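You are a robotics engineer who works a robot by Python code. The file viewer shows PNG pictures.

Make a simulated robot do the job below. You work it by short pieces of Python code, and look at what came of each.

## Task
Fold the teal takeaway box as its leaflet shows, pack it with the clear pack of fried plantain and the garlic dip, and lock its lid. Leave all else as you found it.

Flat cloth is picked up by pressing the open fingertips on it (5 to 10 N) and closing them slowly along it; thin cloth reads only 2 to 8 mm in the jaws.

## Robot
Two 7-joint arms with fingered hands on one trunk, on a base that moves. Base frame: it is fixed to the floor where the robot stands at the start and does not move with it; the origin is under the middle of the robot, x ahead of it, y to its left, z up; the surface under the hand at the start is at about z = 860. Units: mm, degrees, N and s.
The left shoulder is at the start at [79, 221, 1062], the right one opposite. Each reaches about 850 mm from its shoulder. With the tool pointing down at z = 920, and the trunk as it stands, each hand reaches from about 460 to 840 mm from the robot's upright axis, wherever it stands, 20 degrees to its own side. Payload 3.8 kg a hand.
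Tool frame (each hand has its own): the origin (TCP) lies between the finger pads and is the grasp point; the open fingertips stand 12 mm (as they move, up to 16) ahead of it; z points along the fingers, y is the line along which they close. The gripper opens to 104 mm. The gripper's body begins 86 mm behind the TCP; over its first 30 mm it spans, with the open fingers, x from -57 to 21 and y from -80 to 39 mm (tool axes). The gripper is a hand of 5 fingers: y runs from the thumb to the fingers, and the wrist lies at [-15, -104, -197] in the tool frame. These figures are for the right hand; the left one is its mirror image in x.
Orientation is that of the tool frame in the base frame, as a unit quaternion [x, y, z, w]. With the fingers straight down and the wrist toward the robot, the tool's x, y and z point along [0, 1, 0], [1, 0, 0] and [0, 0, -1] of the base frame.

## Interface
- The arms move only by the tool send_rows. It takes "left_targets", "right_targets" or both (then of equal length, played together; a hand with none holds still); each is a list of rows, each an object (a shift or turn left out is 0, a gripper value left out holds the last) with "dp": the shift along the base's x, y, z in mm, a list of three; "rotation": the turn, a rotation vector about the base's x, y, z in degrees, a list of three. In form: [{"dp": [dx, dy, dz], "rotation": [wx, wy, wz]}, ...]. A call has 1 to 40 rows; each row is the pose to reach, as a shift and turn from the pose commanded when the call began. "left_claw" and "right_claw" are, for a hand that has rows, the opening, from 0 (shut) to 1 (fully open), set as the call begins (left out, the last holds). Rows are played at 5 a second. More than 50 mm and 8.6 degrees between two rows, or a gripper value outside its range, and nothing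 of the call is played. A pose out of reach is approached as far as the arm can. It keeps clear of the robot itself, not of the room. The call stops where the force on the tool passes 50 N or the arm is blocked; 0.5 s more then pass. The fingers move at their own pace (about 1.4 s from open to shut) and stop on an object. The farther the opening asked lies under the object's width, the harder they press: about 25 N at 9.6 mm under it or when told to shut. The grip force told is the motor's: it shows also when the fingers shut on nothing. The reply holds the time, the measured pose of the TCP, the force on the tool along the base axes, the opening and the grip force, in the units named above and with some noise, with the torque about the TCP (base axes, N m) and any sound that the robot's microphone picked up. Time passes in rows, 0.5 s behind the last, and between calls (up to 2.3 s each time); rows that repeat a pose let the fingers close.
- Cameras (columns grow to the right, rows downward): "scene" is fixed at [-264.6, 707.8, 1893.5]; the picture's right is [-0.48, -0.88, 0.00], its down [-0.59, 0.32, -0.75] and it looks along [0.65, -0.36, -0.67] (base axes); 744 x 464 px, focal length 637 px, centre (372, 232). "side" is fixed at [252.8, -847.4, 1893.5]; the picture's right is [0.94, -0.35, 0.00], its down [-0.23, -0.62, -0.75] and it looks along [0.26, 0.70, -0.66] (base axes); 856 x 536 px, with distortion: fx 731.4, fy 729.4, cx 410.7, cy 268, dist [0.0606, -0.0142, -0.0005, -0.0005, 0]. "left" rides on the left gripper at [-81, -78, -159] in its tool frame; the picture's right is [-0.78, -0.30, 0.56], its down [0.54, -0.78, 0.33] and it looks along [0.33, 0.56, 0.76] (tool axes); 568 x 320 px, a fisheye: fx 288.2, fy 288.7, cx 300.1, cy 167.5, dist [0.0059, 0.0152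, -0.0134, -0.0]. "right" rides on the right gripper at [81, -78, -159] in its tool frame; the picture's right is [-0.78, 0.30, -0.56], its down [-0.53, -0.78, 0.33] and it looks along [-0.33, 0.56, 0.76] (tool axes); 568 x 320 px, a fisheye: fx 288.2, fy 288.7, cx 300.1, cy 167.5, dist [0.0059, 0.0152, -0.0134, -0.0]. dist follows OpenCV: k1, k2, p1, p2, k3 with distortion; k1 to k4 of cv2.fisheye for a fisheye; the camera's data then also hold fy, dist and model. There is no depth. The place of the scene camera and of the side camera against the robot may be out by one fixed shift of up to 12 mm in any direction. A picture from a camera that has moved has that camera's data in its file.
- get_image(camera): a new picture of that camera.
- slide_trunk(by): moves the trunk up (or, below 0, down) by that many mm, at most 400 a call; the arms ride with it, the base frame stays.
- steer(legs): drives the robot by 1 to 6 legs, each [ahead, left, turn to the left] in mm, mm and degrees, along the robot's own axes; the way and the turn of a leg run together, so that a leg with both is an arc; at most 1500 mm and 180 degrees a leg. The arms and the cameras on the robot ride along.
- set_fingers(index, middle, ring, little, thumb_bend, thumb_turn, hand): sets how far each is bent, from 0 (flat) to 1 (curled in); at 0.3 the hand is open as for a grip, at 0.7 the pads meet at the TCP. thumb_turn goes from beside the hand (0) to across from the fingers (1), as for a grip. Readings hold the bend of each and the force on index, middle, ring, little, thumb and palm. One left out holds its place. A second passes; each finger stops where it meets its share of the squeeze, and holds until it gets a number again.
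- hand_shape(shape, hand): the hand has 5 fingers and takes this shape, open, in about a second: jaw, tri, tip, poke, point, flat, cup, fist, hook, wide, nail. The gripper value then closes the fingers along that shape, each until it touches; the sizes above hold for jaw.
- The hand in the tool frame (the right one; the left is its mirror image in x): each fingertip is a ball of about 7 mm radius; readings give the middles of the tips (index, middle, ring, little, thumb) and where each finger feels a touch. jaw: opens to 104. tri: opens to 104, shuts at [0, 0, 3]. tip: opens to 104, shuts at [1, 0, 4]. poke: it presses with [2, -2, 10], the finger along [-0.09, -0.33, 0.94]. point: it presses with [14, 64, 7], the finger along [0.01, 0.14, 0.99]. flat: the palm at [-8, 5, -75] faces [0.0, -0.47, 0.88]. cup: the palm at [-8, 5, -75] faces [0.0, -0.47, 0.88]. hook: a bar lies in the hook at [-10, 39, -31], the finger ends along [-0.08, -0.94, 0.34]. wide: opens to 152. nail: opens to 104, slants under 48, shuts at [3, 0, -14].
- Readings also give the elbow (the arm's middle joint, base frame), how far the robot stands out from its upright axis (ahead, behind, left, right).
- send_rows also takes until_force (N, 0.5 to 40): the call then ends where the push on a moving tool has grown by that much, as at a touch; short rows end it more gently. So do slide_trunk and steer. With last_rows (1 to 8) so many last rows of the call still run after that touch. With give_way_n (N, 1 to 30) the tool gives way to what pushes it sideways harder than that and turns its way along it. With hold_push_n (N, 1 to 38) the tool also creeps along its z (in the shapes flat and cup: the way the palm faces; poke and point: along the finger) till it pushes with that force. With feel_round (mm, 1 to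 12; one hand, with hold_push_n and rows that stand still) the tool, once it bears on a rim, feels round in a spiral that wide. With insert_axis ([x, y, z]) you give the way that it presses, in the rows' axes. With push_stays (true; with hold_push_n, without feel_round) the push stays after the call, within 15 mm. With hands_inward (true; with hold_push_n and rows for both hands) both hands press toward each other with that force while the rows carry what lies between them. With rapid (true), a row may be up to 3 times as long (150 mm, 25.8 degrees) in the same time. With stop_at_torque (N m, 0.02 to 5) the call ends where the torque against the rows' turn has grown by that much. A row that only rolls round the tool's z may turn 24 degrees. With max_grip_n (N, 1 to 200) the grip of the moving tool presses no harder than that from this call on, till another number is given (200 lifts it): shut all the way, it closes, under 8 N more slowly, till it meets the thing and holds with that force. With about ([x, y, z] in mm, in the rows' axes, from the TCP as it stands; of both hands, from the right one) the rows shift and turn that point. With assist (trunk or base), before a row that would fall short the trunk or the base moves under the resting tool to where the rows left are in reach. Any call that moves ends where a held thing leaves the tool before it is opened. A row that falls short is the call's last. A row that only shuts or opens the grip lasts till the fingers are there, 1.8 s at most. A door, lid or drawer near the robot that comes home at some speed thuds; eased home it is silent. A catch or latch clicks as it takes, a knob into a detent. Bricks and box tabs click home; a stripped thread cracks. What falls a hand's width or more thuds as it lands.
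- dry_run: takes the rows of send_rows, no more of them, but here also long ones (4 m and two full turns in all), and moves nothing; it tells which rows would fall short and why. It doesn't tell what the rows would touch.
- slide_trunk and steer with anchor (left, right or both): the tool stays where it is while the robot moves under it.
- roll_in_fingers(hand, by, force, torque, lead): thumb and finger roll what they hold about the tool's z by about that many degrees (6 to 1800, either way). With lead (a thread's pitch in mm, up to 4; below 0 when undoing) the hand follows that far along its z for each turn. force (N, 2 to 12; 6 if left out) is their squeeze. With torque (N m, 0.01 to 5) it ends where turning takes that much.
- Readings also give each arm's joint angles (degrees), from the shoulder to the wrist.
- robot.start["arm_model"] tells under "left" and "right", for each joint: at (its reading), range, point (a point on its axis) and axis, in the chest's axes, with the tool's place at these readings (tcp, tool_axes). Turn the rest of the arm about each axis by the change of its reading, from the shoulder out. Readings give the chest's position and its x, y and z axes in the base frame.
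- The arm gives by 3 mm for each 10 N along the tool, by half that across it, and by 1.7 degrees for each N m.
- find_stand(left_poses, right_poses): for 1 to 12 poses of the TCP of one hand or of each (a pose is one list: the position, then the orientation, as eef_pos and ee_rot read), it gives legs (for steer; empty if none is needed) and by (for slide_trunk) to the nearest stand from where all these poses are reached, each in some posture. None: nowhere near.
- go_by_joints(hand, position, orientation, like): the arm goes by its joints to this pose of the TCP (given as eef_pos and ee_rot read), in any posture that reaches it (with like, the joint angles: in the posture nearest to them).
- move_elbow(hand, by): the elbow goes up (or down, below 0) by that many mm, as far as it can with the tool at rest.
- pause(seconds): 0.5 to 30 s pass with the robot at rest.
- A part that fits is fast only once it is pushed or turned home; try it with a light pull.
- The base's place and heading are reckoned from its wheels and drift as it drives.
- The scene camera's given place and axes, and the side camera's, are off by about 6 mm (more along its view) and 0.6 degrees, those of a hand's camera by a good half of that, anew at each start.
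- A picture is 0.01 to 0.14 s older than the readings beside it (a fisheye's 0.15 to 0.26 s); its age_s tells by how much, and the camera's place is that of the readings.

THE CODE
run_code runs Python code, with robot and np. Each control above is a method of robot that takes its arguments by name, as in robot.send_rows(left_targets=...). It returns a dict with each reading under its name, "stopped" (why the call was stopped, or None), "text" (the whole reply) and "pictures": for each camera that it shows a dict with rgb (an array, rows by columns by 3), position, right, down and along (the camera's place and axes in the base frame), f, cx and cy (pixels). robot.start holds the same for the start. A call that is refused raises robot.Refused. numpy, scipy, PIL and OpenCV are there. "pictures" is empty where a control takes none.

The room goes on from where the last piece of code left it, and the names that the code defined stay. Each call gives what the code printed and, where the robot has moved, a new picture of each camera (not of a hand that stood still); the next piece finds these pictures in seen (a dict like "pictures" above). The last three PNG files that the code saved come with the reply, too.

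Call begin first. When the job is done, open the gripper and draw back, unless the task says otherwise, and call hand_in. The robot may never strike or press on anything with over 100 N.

Request:
begin()

```text
The code runs in /workdir/runs/start0.
time: 0.0
left_eef_pos: [404.6, 438.2, 1057.3]
left_ee_rot: [0.707, 0.707, 0.0, 0.0]
left_contact_force: [-0.2, -0.3, 0.1]
left_torque: [-0.01, 0.01, -0.01]
left_opening: 103.7
left_grip_force: 0.0
left_shape: jaw
left_bend: [0.3, 0.3, 0.3, 0.3, 0.3, 0.97]
left_finger forces: [0.1, 0.0, 0.0, 0.1, 0.0, 0.0]
left_fingertips: [[-5.6, 57.7, 2.6], [10.5, 59.0, 4.4], [27.8, 59.9, 0.0], [43.7, 56.8, -19.2], [0.1, -59.0, 1.8]]
left_joint angles: [6.1, 75.0, 55.1, 117.4, 84.7, -102.9, 15.2]
left_elbow: [91.1, 508.8, 1006.9]
right_eef_pos: [523.1, 38.0, 1003.7]
right_ee_rot: [0.707, 0.707, 0.0, 0.0]
right_contact_force: [-0.1, 1.3, -0.1]
right_torque: [-0.04, -0.02, 0.01]
right_opening: 103.5
right_grip_force: 0.1
right_shape: jaw
right_bend: [0.3, 0.3, 0.3, 0.3, 0.3, 0.97]
right_finger forces: [0.0, 0.0, 0.0, 0.0, 0.0, 0.1]
right_fingertips: [[5.2, 58.2, 2.8], [-10.4, 58.5, 3.9], [-28.4, 58.5, 0.2], [-43.1, 57.2, -18.6], [-0.1, -59.3, 1.8]]
right_joint angles: [101.9, 15.2, -64.8, 101.2, -126.1, 107.2, -108.3]
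right_elbow: [370.3, -273.7, 1065.4]
trunk travel left (down, up): [-150.0, 306.0]
robot x, y, heading: [4.2, -4.0, -0.0]
stands out: [599.0, 316.0, 574.0, 337.0]
chest position: [40.5, -0.4, 1070.5]
chest axes: [[0.97, 0.0, -0.243], [0.0, 1.0, -0.0001], [0.243, 0.0001, 0.97]]
at 0 s; pictures: scene, right, left, side
```

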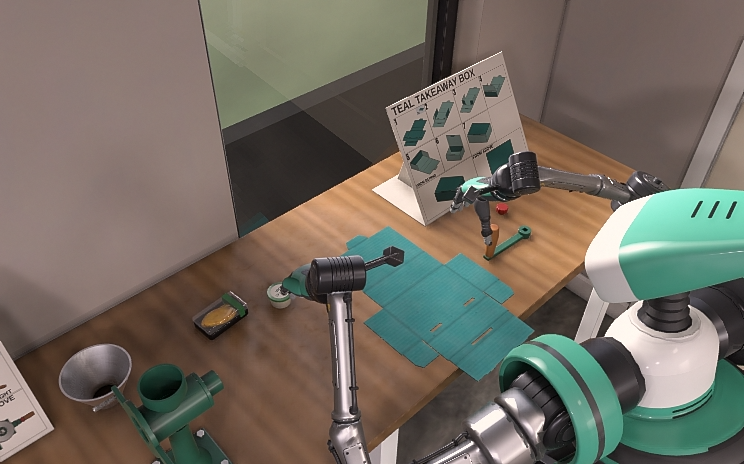

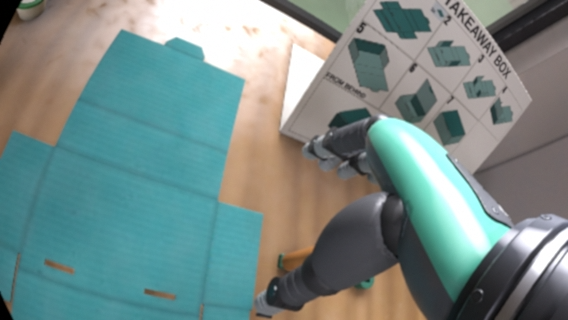

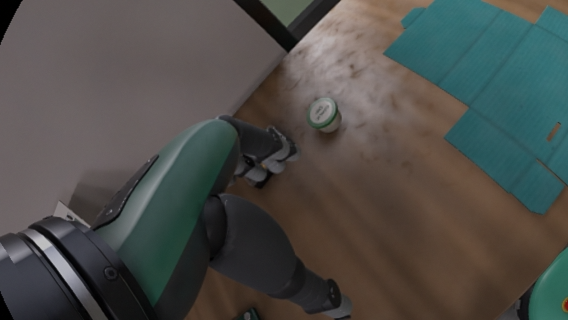

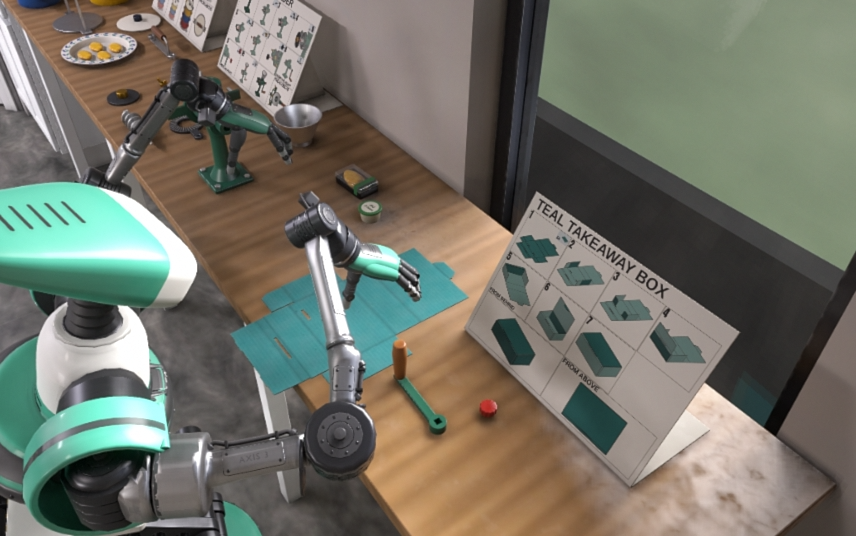

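```python
import numpy as np, cv2, json
from PIL import Image
print(robot.start.keys())
P=robot.start['pictures']
for k,v in P.items():
    print(k,{a:b for a,b in v.items() if a!='rgb'})
def crop(img,box,s,name):
    im=Image.fromarray(img).crop(box)
    im=im.resize((int(im.width*s),int(im.height*s)),Image.LANCZOS)
    im.save(name)
crop(P['side']['rgb'],(450,180,760,500),4,'a.png')
crop(P['scene']['rgb'],(370,40,550,230),6,'b.png')
print(json.dumps(robot.start['arm_model']))
```

```text
dict_keys(['stopped', 'text', 'time', 'left_eef_pos', 'left_ee_rot', 'left_contact_force', 'left_torque', 'left_opening', 'left_grip_force', 'left_shape', 'left_bend', 'left_finger forces', 'left_fingertips', 'left_joint angles', 'left_elbow', 'right_eef_pos', 'right_ee_rot', 'right_contact_force', 'right_torque', 'right_opening', 'right_grip_force', 'right_shape', 'right_bend', 'right_finger forces', 'right_fingertips', 'right_joint angles', 'right_elbow', 'trunk travel left (down, up)', 'robot x, y, heading', 'stands out', 'chest position', 'chest axes', 'pictures', 'arm_model'])
scene {'position': array([-264.6,  707.8, 1893.5]), 'right': array([-0.4776, -0.8786,  0.    ]), 'down': array([-0.586 ,  0.3185, -0.7451]), 'along': array([ 0.6546, -0.3559, -0.6669]), 'f': 637.4, 'cx': 372.0, 'cy': 232.0, 'age_s': 0.101}
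right {'position': array([ 444.6,  121. , 1164. ]), 'right': array([ 0.2963, -0.7766,  0.556 ]), 'down': array([-0.7779, -0.534 , -0.3312]), 'along': array([ 0.5542, -0.3344, -0.7624]), 'f': 288.2, 'cx': 300.1, 'cy': 167.5, 'fy': 288.7, 'dist': array([ 0.0059,  0.0152, -0.0134, -0.    ]), 'model': 'fisheye', 'age_s': 0.186}
left {'position': array([ 326.3,  357.1, 1216.9]), 'right': array([-0.2968, -0.7762, -0.5564]), 'down': array([-0.7759,  0.5357, -0.3334]), 'along': array([ 0.5568,  0.3327, -0.7611]), 'f': 288.2, 'cx': 300.1, 'cy': 167.5, 'fy': 288.7, 'dist': array([ 0.0059,  0.0152, -0.0134, -0.    ]), 'model': 'fisheye', 'age_s': 0.233}
side {'position': array([ 252.8, -847.4, 1893.5]), 'right': array([ 0.936, -0.352,  0.   ]), 'down': array([-0.2335, -0.621 , -0.7482]), 'along': array([ 0.2633,  0.7003, -0.6635]), 'f': 731.4, 'cx': 410.7, 'cy': 268.0, 'fy': 729.4, 'dist': array([ 0.0606, -0.0142, -0.0005, -0.0005,  0.    ]), 'model': 'radial', 'age_s': 0.057}
{"left": {"at": [6.1, 75.04, 55.09, 117.4, 84.72, -102.88, 15.24], "range": [[-66.0, 170.0], [-23.0, 147.0], [-147.0, 147.0], [2.0, 144.0], [-164.0, 164.0], [-115.0, 115.0], [-172.0, 172.0]], "point": [[39.6, 151.9, 0.2], [39.6, 221.0, 0.2], [42.1, 305.6, -22.2], [62.0, 509.4, -49.6], [113.1, 510.7, 46.7], [206.2, 453.4, 241.1], [249.0, 453.4, 206.6]], "axis": [[0.0, -1.0, -0.0001], [0.9943, 0.0, 0.1066], [-0.0275, -0.9661, 0.2565], [0.8744, -0.1476, -0.4623], [-0.4175, 0.2568, -0.8716], [-0.1659, -0.9647, -0.2048], [-0.7779, 0.0004, 0.6284]], "slides": [false, false, false, false, false, false, false], "tcp": [355.5, 438.3, 75.2], "tool_axes": [[0.0007, 1.0, 0.0003], [0.97, -0.0008, 0.2431], [0.2431, 0.0001, -0.97]]}, "right": {"at": [101.85, 15.19, -64.76, 101.16, -126.11, 107.19, -108.29], "range": [[-66.0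, 170.0], [-23.0, 147.0], [-147.0, 147.0], [2.0, 144.0], [-164.0, 164.0], [-115.0, 115.0], [-172.0, 172.0]], "point": [[39.7, -152.2, 0.2], [39.7, -221.2, 0.2], [122.4, -244.2, 17.6], [319.7, -271.9, 71.9], [343.6, -179.3, 124.3], [334.4, 23.0, 217.7], [377.2, 23.0, 183.2]], "axis": [[0.0, -1.0, -0.0001], [0.2056, 0.0001, -0.9786], [0.9445, -0.262, 0.1984], [-0.2953, -0.4117, 0.8622], [-0.0414, 0.9071, 0.419], [-0.5971, 0.3138, -0.7383], [0.7776, 0.0001, -0.6288]], "slides": [false, false, false, false, false, false, false], "tcp": [483.6, 38.0, 51.7], "tool_axes": [[-0.0001, 1.0, 0.0001], [0.9701, 0.0001, 0.2426], [0.2426, 0.0001, -0.9701]]}}
at 0 s; pictures: a.png, b.png
```

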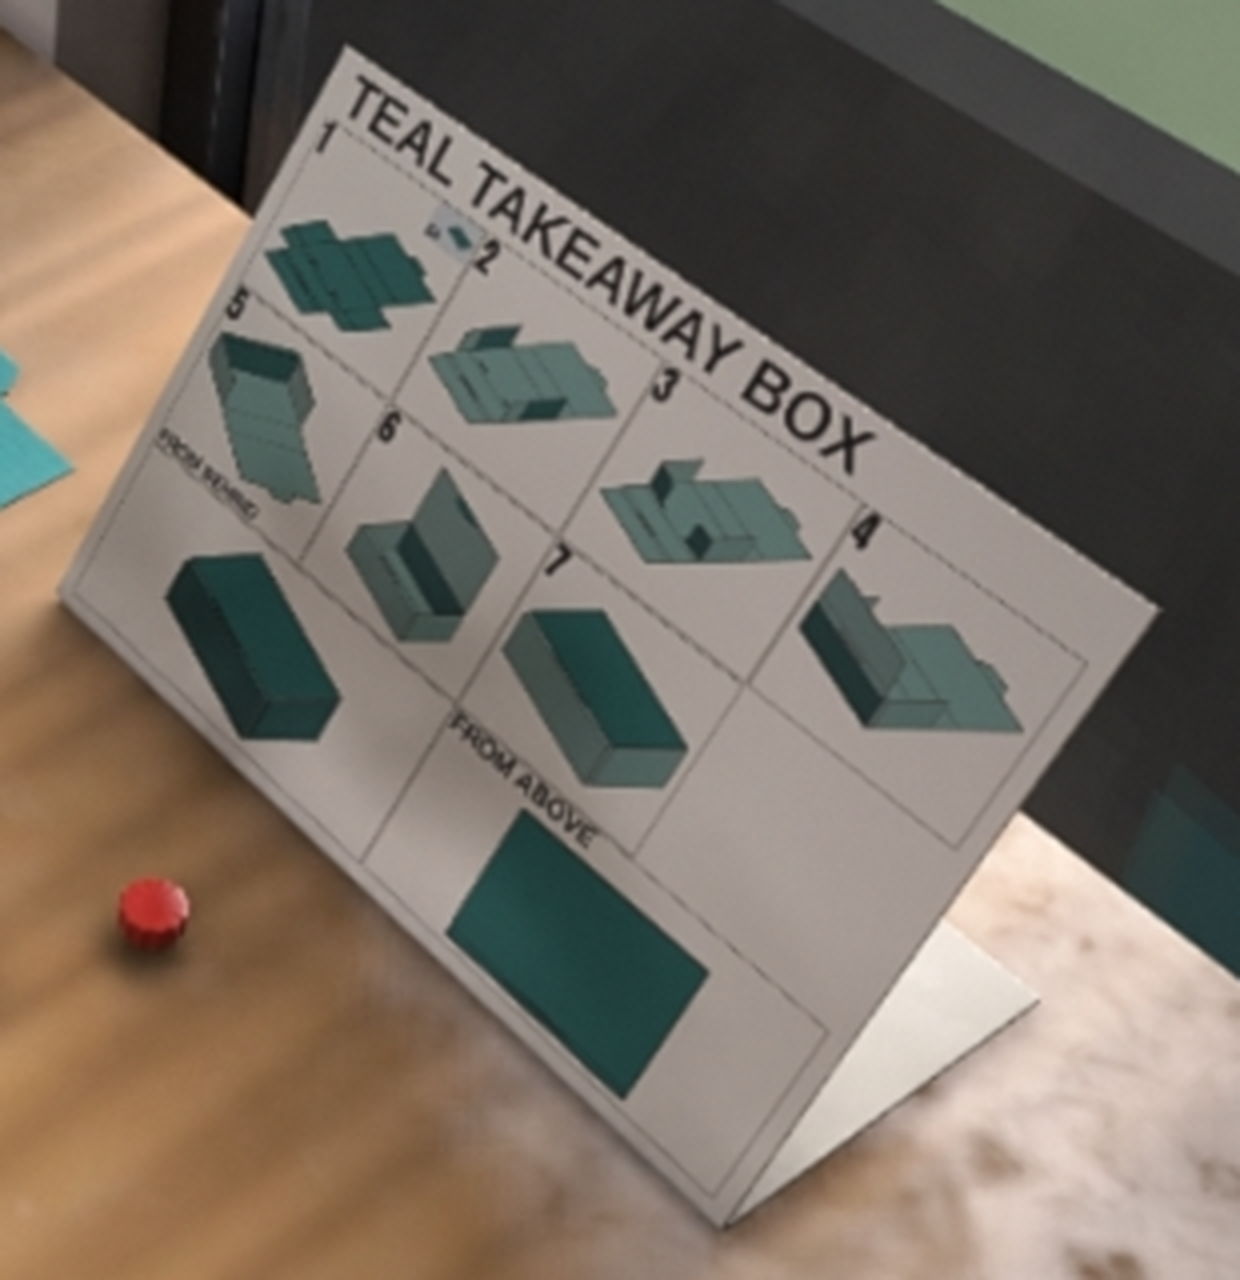

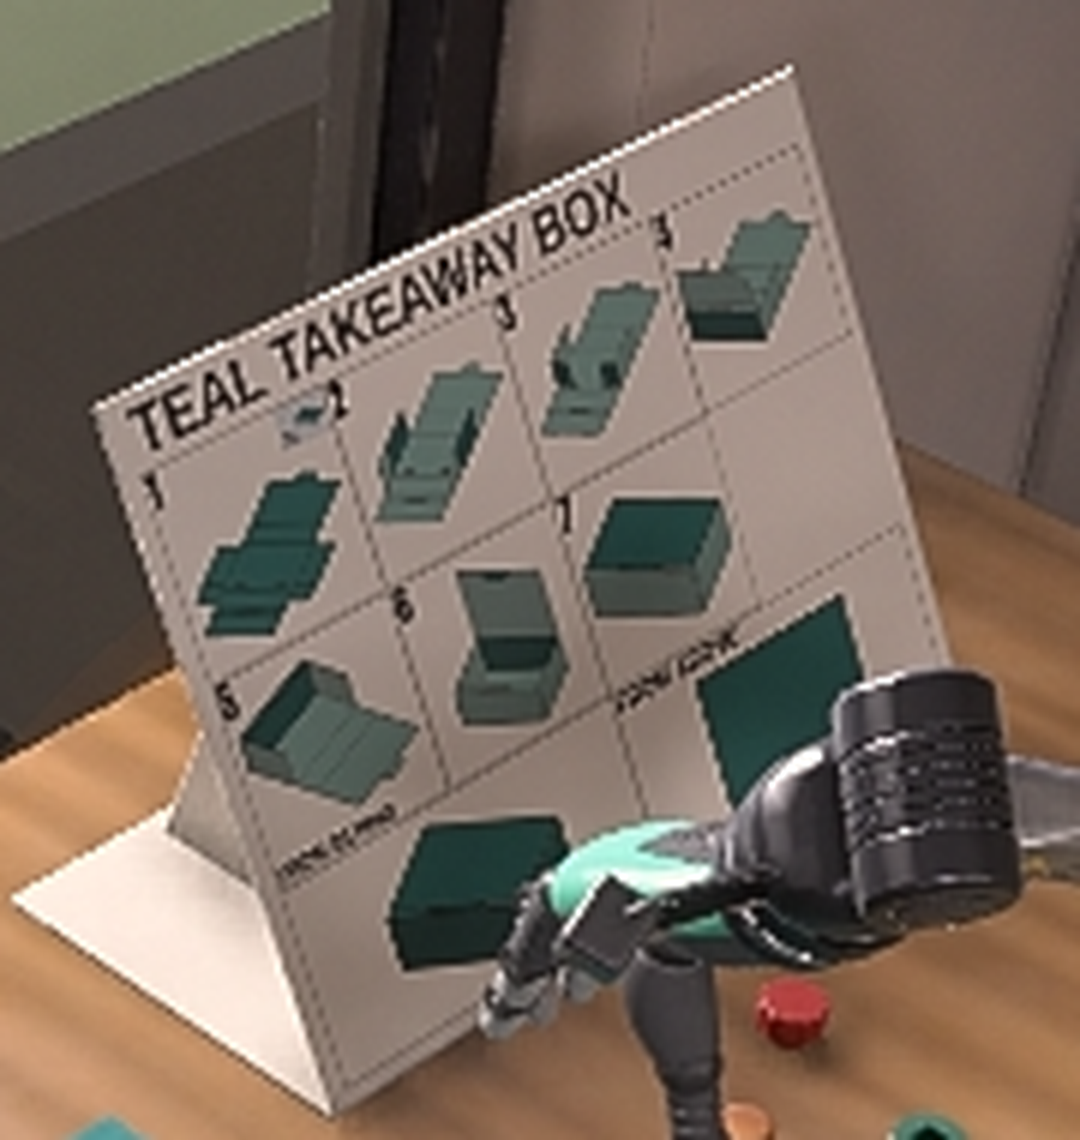

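```python
from scipy.spatial.transform import Rotation as R, Slerp
np.set_printoptions(precision=1,suppress=True,linewidth=160)
def proj(c,pts):
    pts=np.atleast_2d(np.array(pts,float))
    d=pts-c['position']
    X=d@c['right'];Y=d@c['down'];Z=d@c['along']
    m=c.get('model')
    fx=c['f'];fy=c.get('fy',fx)
    if m=='fisheye':
        r=np.hypot(X,Y);th=np.arctan2(r,Z);k=c['dist']
        td=th*(1+k[0]*th**2+k[1]*th**4+k[2]*th**6+k[3]*th**8)
        s=td/np.maximum(r,1e-9)
        u=fx*X*s+c['cx'];v=fy*Y*s+c['cy']
        bad=th>1.35
        u[bad]=-1e4;v[bad]=-1e4
    else:
        x=X/Z;y=Y/Z
        if m=='radial':
            k1,k2,p1,p2,k3=c['dist'];r2=x*x+y*y
            f=1+k1*r2+k2*r2*r2+k3*r2**3
            x,y=x*f+2*p1*x*y+p2*(r2+2*x*x),y*f+p1*(r2+2*y*y)+2*p2*x*y
        u=fx*x+c['cx'];v=fy*y+c['cy']
    return np.stack([u,v],1)
def ray(c,u,v):
    m=c.get('model');fx=c['f'];fy=c.get('fy',fx)
    x=(u-c['cx'])/fx;y=(v-c['cy'])/fy
    if m=='fisheye':
        td=np.hypot(x,y);th=td;k=c['dist']
        for i in range(20):
            th=td/(1+k[0]*th**2+k[1]*th**4+k[2]*th**6+k[3]*th**8)
        s=np.sin(th)/max(td,1e-9)
        d=np.array([x*s,y*s,np.cos(th)])
    else:
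        if m=='radial':
            k1,k2,p1,p2,k3=c['dist'];x0,y0=x,y
            for i in range(20):
                r2=x*x+y*y;f=1+k1*r2+k2*r2*r2+k3*r2**3
                x,y=(x0-2*p1*x*y-p2*(r2+2*x*x))/f,(y0-p1*(r2+2*y*y)-2*p2*x*y)/f
        d=np.array([x,y,1.])
    w=d[0]*c['right']+d[1]*c['down']+d[2]*c['along']
    return w/np.linalg.norm(w)
def onz(c,u,v,z=860):
    d=ray(c,u,v);return c['position']+d*(z-c['position'][2])/d[2]
def tri(obs):
    A=np.zeros((3,3));b=np.zeros(3)
    for c,u,v in obs:
        d=ray(c,u,v);M=np.eye(3)-np.outer(d,d);A+=M;b+=M@c['position']
    p=np.linalg.solve(A,b)
    return p,[float(np.linalg.norm(np.cross(p-c['position'],ray(c,u,v)))) for c,u,v in obs]
def ortho(c,x0,x1,y0,y1,z=860,s=2,grid=50,name=None):
    # picture: up = +x, left = +y
    xs=np.arange(x1,x0,-1/s);ys=np.arange(y1,y0,-1/s)
    X,Y=np.meshgrid(xs,ys,indexing='ij')
    uv=proj(c,np.stack([X.ravel(),Y.ravel(),np.full(X.size,z)],1)).astype(np.float32)
    im=cv2.remap(c['rgb'],uv[:,0].reshape(X.shape),uv[:,1].reshape(X.shape),cv2.INTER_CUBIC)
    im=np.ascontiguousarray(im)
    if grid:
        for x in range(int(np.ceil(x0/grid))*grid,int(x1),grid):
            r=int(round((x1-x)*s))
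            for y in range(int(np.ceil(y0/grid))*grid,int(y1),grid):
                cc=int(round((y1-y)*s));cv2.drawMarker(im,(cc,r),(255,255,0),cv2.MARKER_CROSS,7,1)
            cv2.putText(im,str(x),(2,r+4),0,0.4,(255,255,255),1)
        for y in range(int(np.ceil(y0/grid))*grid,int(y1),grid):
            cv2.putText(im,str(y),(int((y1-y)*s)-12,12),0,0.4,(255,255,255),1)
    if name: Image.fromarray(im).save(name)
    return im
ortho(P['scene'],200,1000,-350,750,s=1.2,name='a.png')
ortho(P['side'],200,1000,-350,750,s=1.2,name='b.png')
ortho(P['right'],200,1000,-350,750,s=1.2,name='c.png');
```

```text
at 0 s; pictures: a.png, b.png, c.png
```

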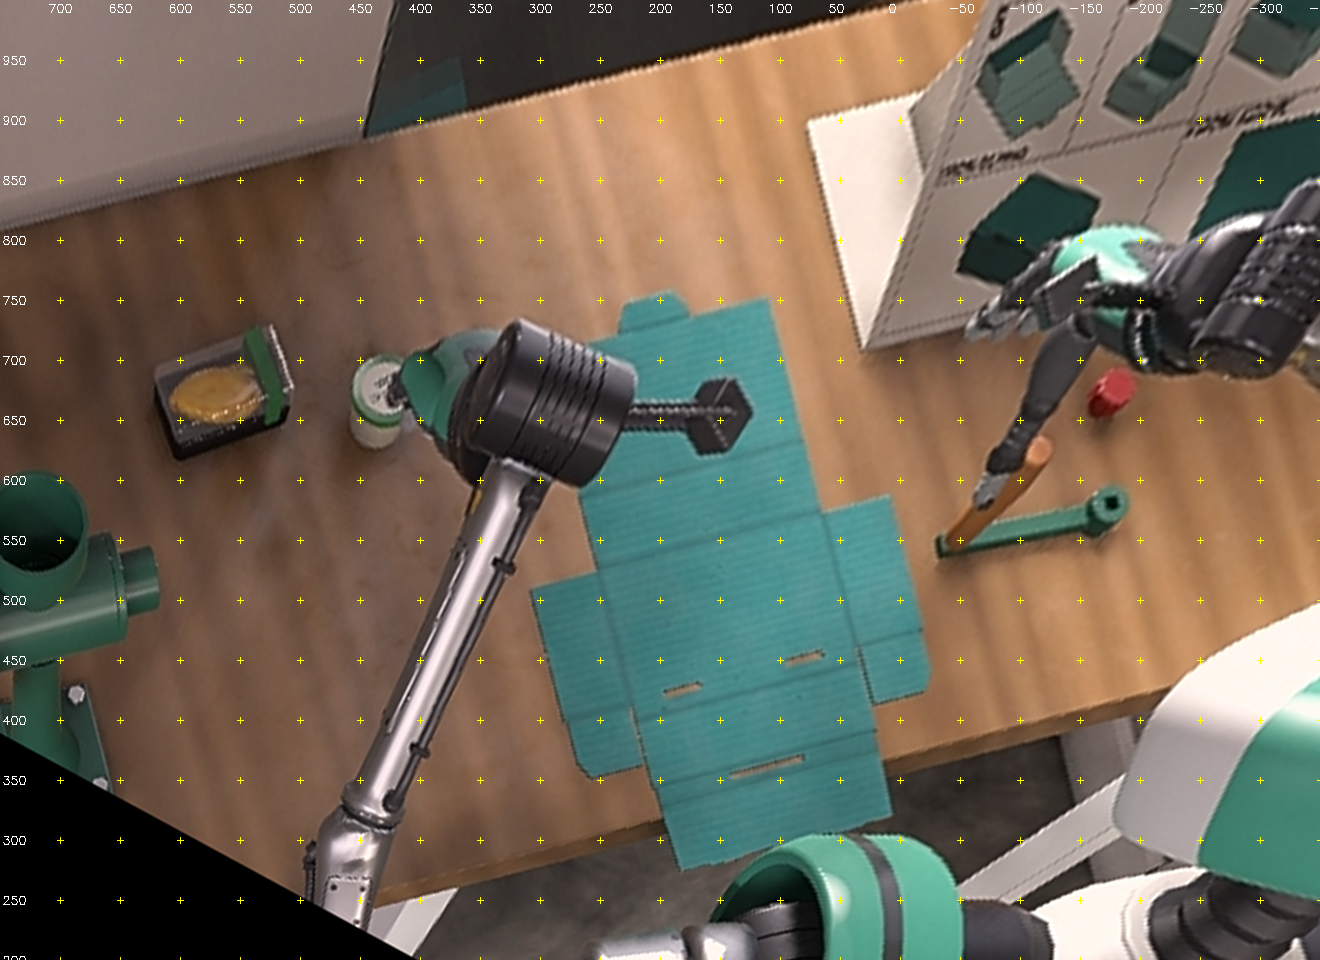

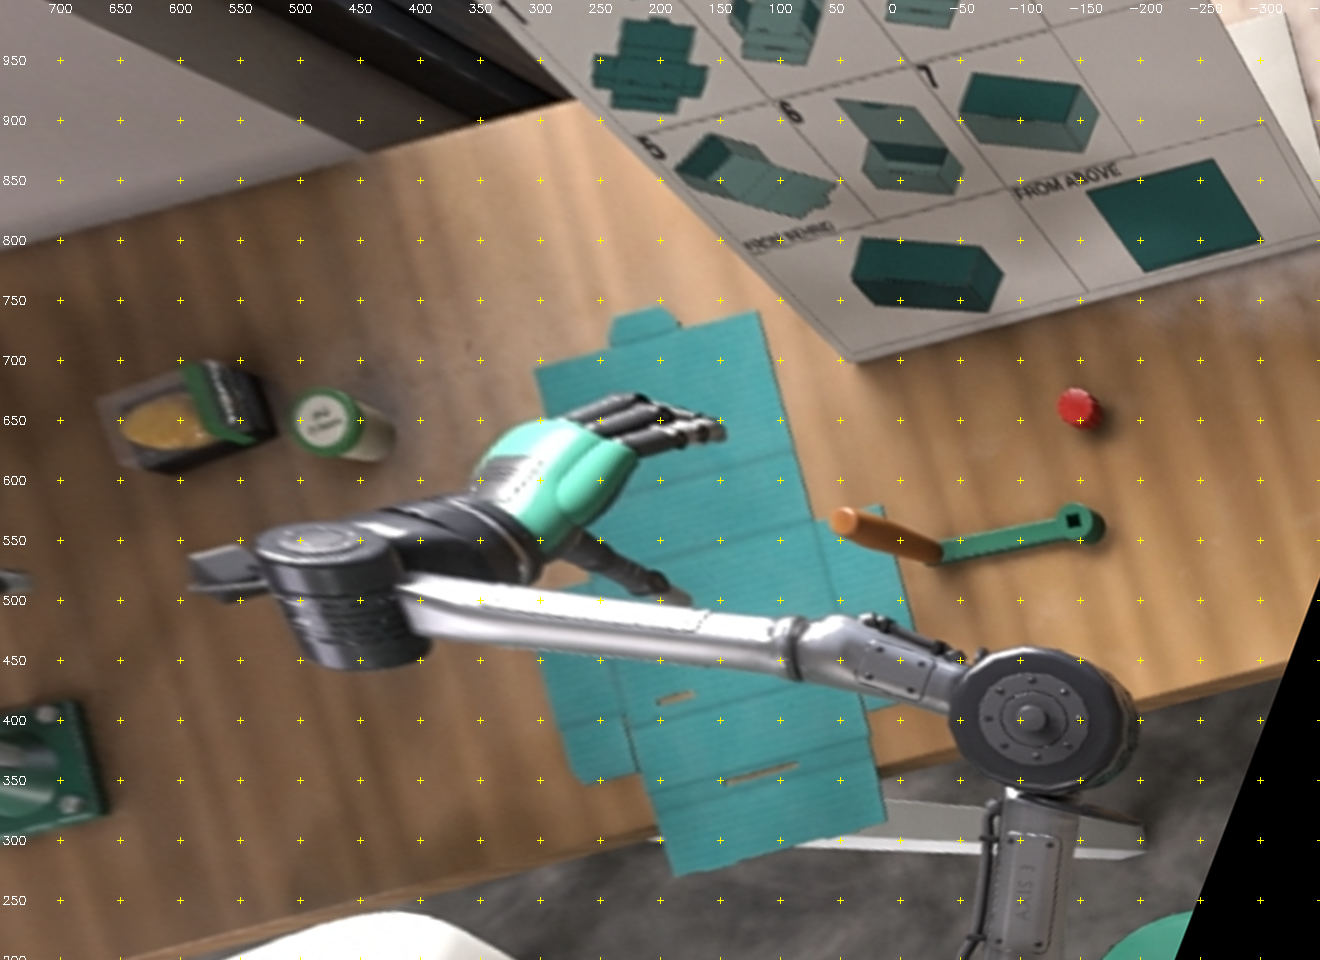

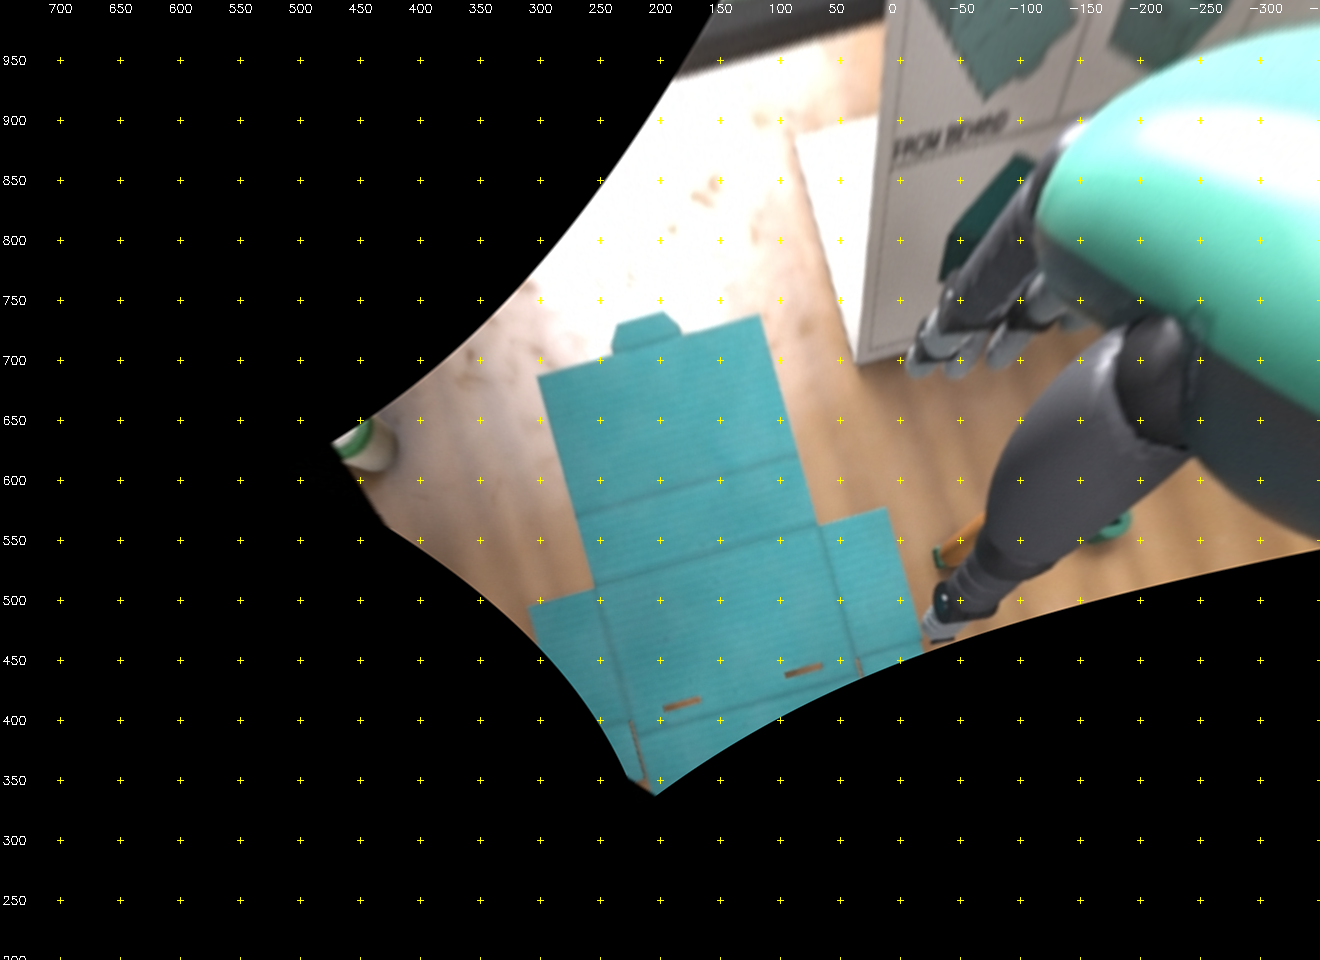

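```python
S,D=P['scene'],P['side']
print(tri([(S,370+95/6,40+408/6),(D,450+345/4,180+45/4)]))
print(tri([(S,370+792/6,40+67/6),(D,450+1160/4,180+608/4)]))
print(tri([(S,370+332/6,40+1112/6),(D,450+60/4,180+595/4)]))
print(onz(D,450+725/4,180+1225/4))
print('crank top',tri([(S,494,227),(D,400,344)]))
print('dip',tri([(S,277,291),(D,370,207)]))

last={k:v for k,v in robot.start.items()}
CMD={h:[np.array(last[h+'_eef_pos'],float),R.from_quat(last[h+'_ee_rot'])] for h in('left','right')}
def upd(r):
    global last
    for k,v in r.items(): last[k]=v
    return r
def pose(h): return np.array(last[h+'_eef_pos'],float),R.from_quat(last[h+'_ee_rot'])
def sync(h=None):
    for hh in ([h] if h else ['left','right']):
        CMD[hh]=list(pose(hh))
def brief(r,hs=('left','right')):
    s='t=%.1f stopped=%s'%(r['time'],r['stopped'])
    for h in hs:
        s+='\n  %s p=%s F=%s T=%s open=%s ff=%s'%(h,r[h+'_eef_pos'],r[h+'_contact_force'],r[h+'_torque'],r[h+'_opening'],r[h+'_finger forces'])
    for l in r['text'].split('\n'):
        key=l.split(':')[0]
        if key not in robot.start and not l.startswith('at ') and l.strip(): s+='\n  >'+l
    print(s)
def interp(p0,r0,way,step=25,astep=6):
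    out=[]
    for p1,r1 in way:
        p1=np.array(p1,float)
        ang=np.degrees((r1*r0.inv()).magnitude())
        n=max(1,int(np.ceil(np.linalg.norm(p1-p0)/step-1e-6)),int(np.ceil(ang/astep-1e-6)))
        rv=(r1*r0.inv()).as_rotvec()
        for i in range(1,n+1):
            out.append((p0+(p1-p0)*i/n,R.from_rotvec(rv*i/n)*r0))
        p0,r0=p1,r1
    return out
def torows(h,seq):
    p0,r0=CMD[h]
    return [{'dp':[float(x) for x in (p-p0)],'rotation':[float(x) for x in np.degrees((r*r0.inv()).as_rotvec())]} for p,r in seq]
def play(seqs,verbose=True,**kw):
    # seqs: {hand:[(p,r),...]}
    n=max(len(s) for s in seqs.values())
    seqs={h:s+[s[-1]]*(n-len(s)) for h,s in seqs.items()}
    for i in range(0,n,40):
        a={h+'_targets':torows(h,s[i:i+40]) for h,s in seqs.items()}
        r=upd(robot.send_rows(**a,**kw))
        for h,s in seqs.items():
            p,rr=s[min(i+39,n-1)]
            pm,rm=pose(h)
            if r['stopped'] or 'hold_push_n' in kw or 'give_way_n' in kw or np.linalg.norm(pm-p)>12 or np.degrees((rm*rr.inv()).magnitude())>6:
                if not r['stopped'] and not('hold_push_n' in kw or 'give_way_n' in kw): print('!! off',h,pm-p,np.degrees((rm*rr.inv()).magnitude()))
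                sync(h)
            else: CMD[h]=[np.array(p,float),rr]
        if r['stopped']: break
    if verbose: brief(r,tuple(seqs))
    return r
def move(h,p=None,r=None,step=25,astep=6,hold=0,**kw):
    p0,r0=CMD[h]
    seq=interp(p0,r0,[(p0 if p is None else p,r0 if r is None else r)],step,astep)
    return play({h:seq+[seq[-1]]*hold},**kw)
def path(h,way,step=25,astep=6,hold=0,**kw):
    seq=interp(*CMD[h],way,step,astep)
    return play({h:seq+[seq[-1]]*hold},**kw)
def dry(h,way):
    r=robot.dry_run(**{h+'_targets':torows(h,[(np.array(p,float),rr) for p,rr in way])})
    print(r['text']);return r
R0=R.from_quat([0.70710678,0.70710678,0,0])
def rz(a): return R.from_euler('z',a,degrees=True)
def ry(a): return R.from_euler('y',a,degrees=True)
def rx(a): return R.from_euler('x',a,degrees=True)
CAM={'right':(np.array([81,-78,-159.]),np.array([-0.33,0.56,0.76])),'left':(np.array([-81,-78,-159.]),np.array([0.33,0.56,0.76]))}
r=robot.dry_run(right_targets=[{'dp':[0,-50,100],'rotation':[0,0,0]}]);print(r)
```

```text
(array([ 837.7,   71.6, 1132.7]), [1.71202417920527, 1.712024179205298])
(array([ 942.2, -335.9, 1133.1]), [0.5090455844405777, 0.5090455844405585])
(array([698.3,  34.5, 867.5]), [2.55709944283389, 2.5570994428340095])
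[ 805.8 -367.5  860. ]
crank top (array([538.2, -37.7, 957.4]), [0.9633061077983807, 0.9633061077983937])
dip (array([641.5, 441.7, 893.6]), [4.866551812061911, 4.866551812061652])
{'stopped': None, 'text': 'every row is in reach\nright fingertips at the last pose, as now bent (base frame): [[580.0, -6.0, 1101.0], [581.0, -23.0, 1100.0], [581.0, -40.0, 1104.0], [579.0, -55.0, 1123.0], [463.0, -12.0, 1102.0]]', 'every row is in reach': '', 'right fingertips at the last pose, as now bent (base frame)': [[580.0, -6.0, 1101.0], [581.0, -23.0, 1100.0], [581.0, -40.0, 1104.0], [579.0, -55.0, 1123.0], [463.0, -12.0, 1102.0]], 'pictures': {}}
at 0 s; pictures: scene, side
```

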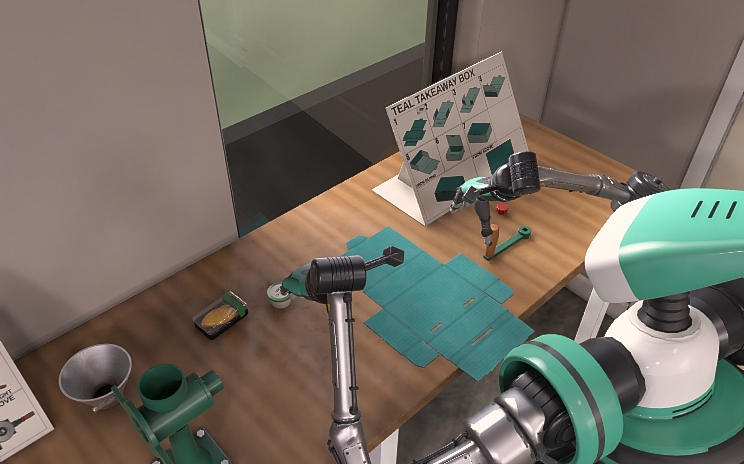

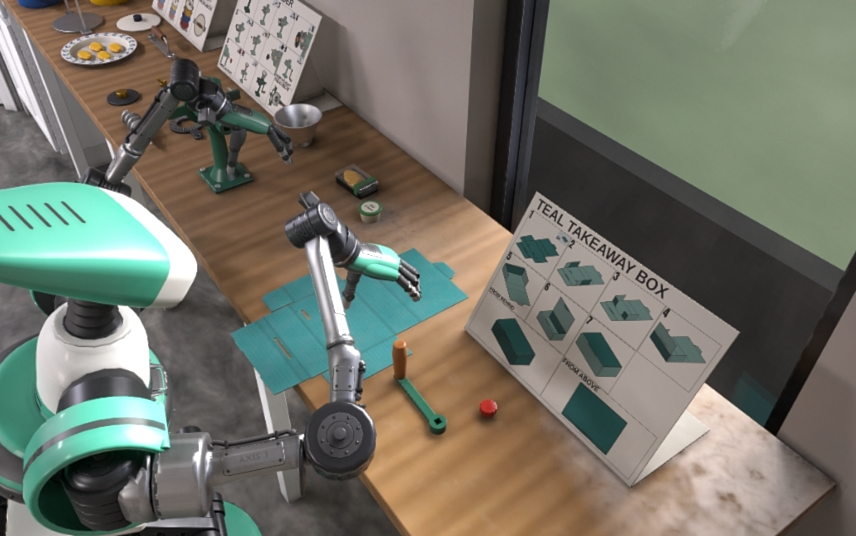

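```python
upd(robot.hand_shape(shape='fist',hand='right'))
dry('right',[([540,20,1100],R0),([660,-120,1080],R0),([700,-130,1050],R0)])
r=path('right',[([540,20,1100],R0),([660,-120,1080],R0),([700,-130,1050],R0)],step=35)
r=robot.get_image(camera='right');c=r['pictures']['right']
def leaf(c,name,s=2.5):
    o=np.array([837.7,71.6,1132.7]);ex=np.array([942.2,-335.9,1133.1])-o;ey=np.array([698.3,34.5,865])-o
    W=int(np.linalg.norm(ex)*s);H=int(np.linalg.norm(ey)*s)
    a,b=np.meshgrid(np.linspace(-.03,1.03,W),np.linspace(-.03,1.03,H))
    pts=o+a.reshape(-1,1)*ex+b.reshape(-1,1)*ey
    uv=proj(c,pts).astype(np.float32)
    Image.fromarray(cv2.remap(c['rgb'],uv[:,0].reshape(H,W),uv[:,1].reshape(H,W),cv2.INTER_CUBIC)).save(name)
leaf(c,'a.png',3.3);leaf(D,'b.png',3.3)
```

```text
every row is in reach
right fingertips at the last pose, as now bent (base frame): [[693.0, -125.0, 1105.0], [692.0, -140.0, 1106.0], [689.0, -155.0, 1110.0], [688.0, -168.0, 1113.0], [719.0, -109.0, 1069.0]]
t=4.5 stopped=None
  right p=[699.6, -131.3, 1050.3] F=[0.3, 0.9, 0.0] T=[0.03, -0.04, 0.02] open=0.0 ff=[0.0, 0.1, 0.0, 0.0, 0.0, 0.0]
  >right joints allow a turn about the tool's z of: [60.0, -20.0]
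at 4 s; pictures: scene, right, side, a.png, b.png
```

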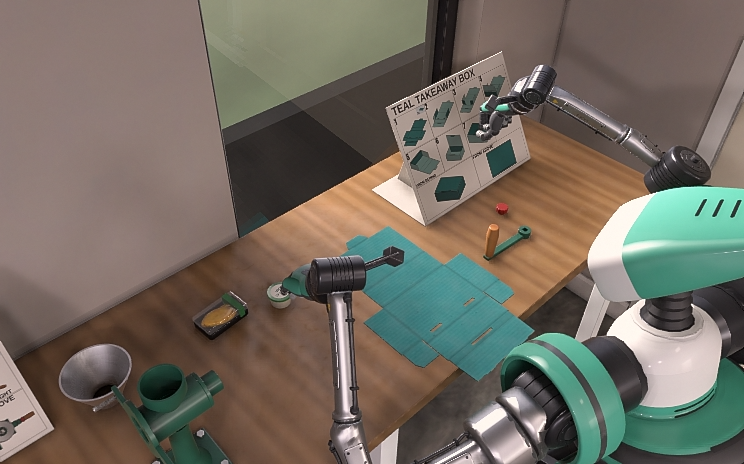

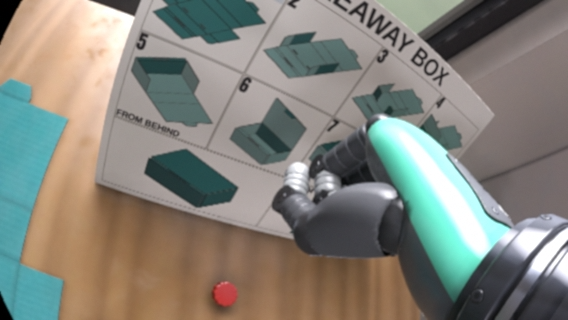

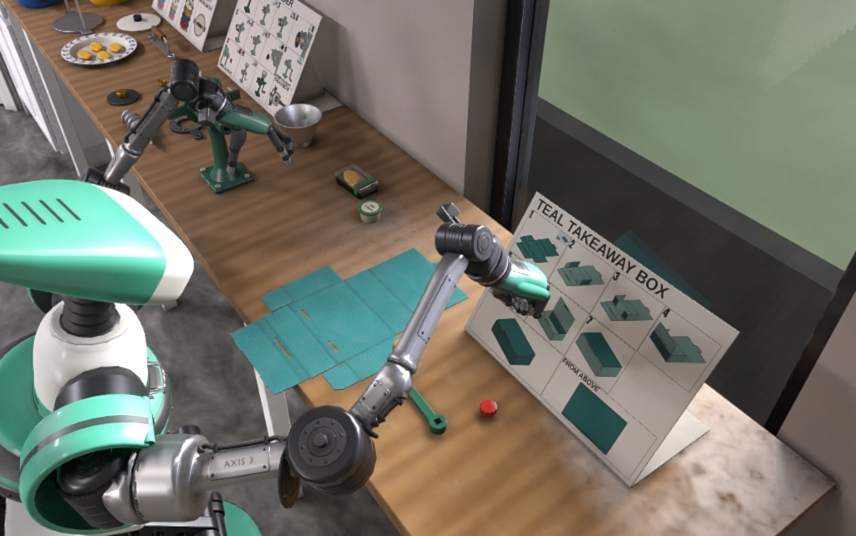

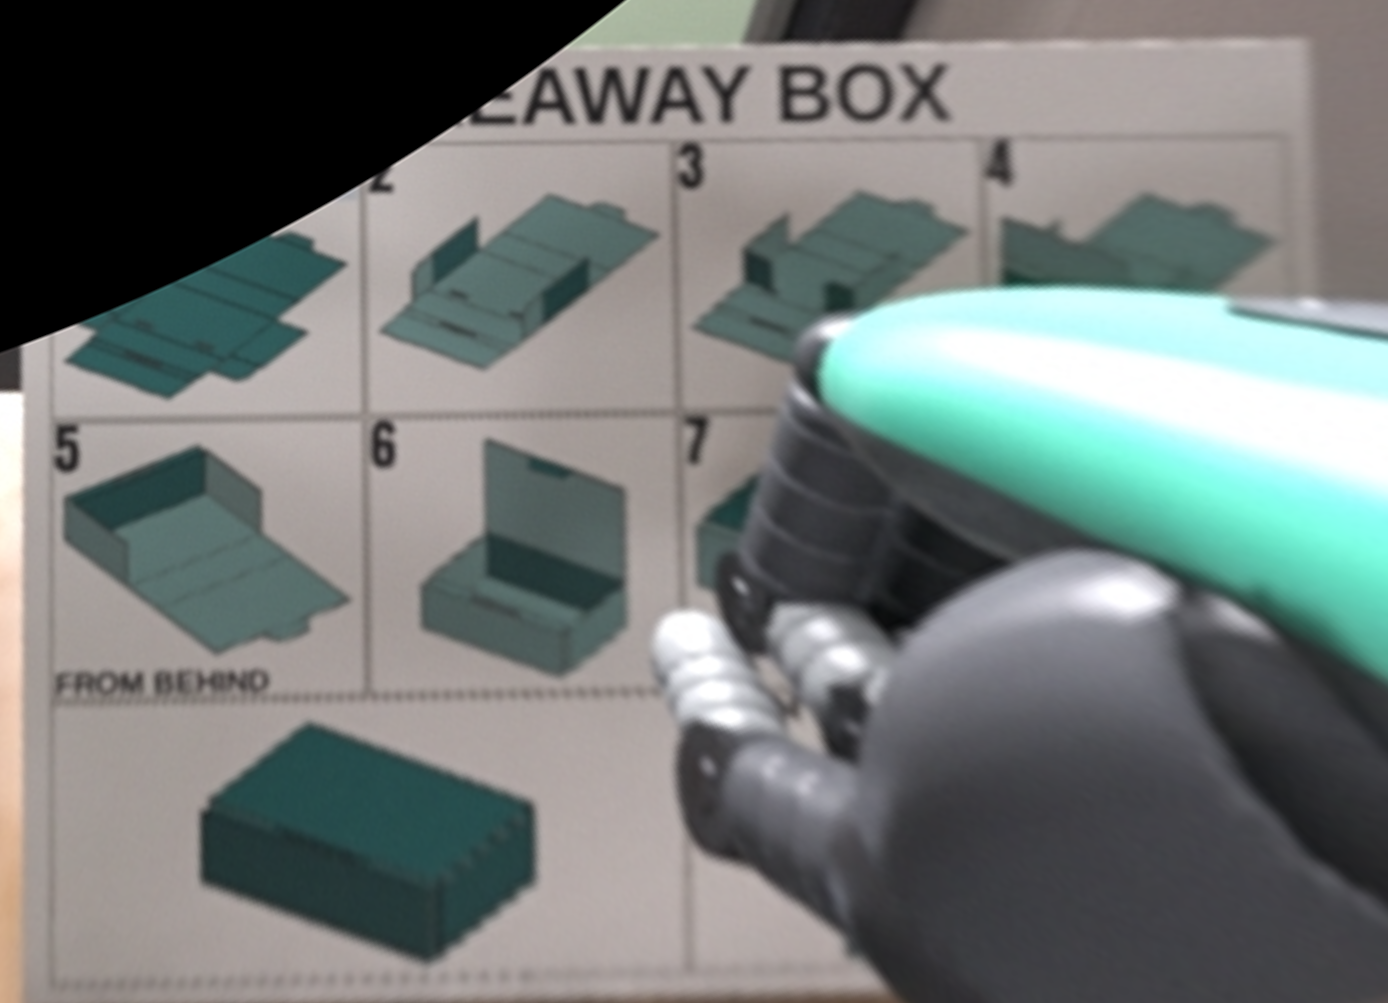

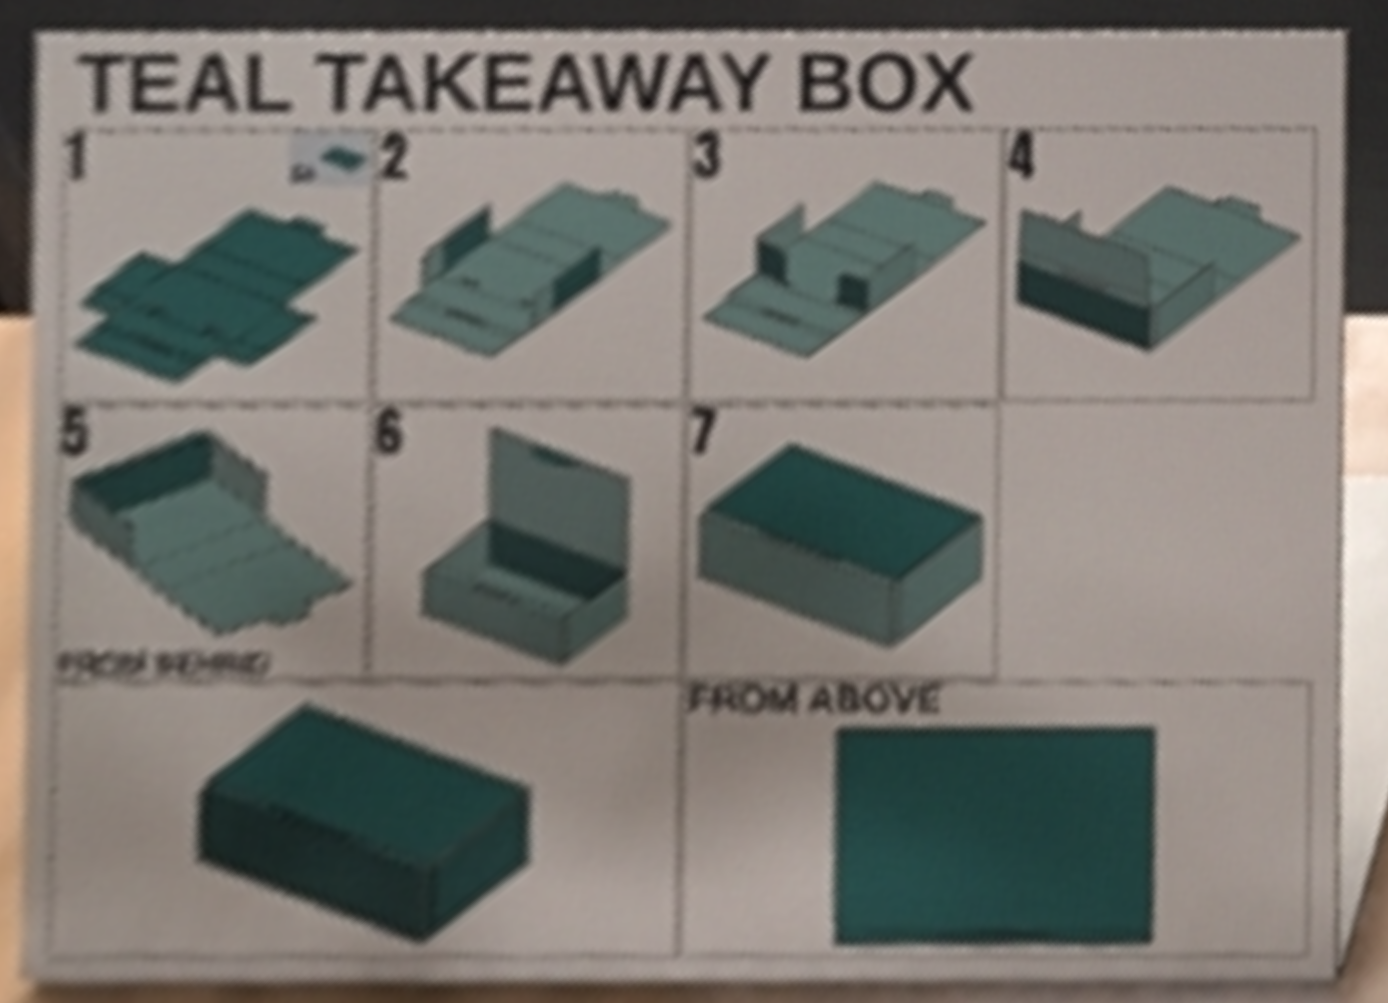

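```python
r=path('right',[([640,-100,1090],R0),([520,20,1060],R0),([470,40,1010],R0)],step=35)
r=robot.get_image(camera='right');c1=r['pictures']['right']
ortho(c1,250,800,-80,360,s=2.2,name='a.png')
r=robot.get_image(camera='side');
crop(r['pictures']['side']['rgb'],(220,230,480,410),5,'b.png')
r=robot.get_image(camera='scene');
crop(r['pictures']['scene']['rgb'],(330,210,550,390),6,'c.png')
```

```text
t=7.2 stopped=None
  right p=[467.4, 40.1, 1011.4] F=[0.2, -0.6, -1.3] T=[-0.01, -0.04, 0.02] open=0.0 ff=[0.1, 0.1, 0.0, 0.0, 0.0, 0.0]
  >right joints allow a turn about the tool's z of: [120.0, -60.0]
at 7 s; pictures: scene, right, side, a.png, b.png, c.png
```

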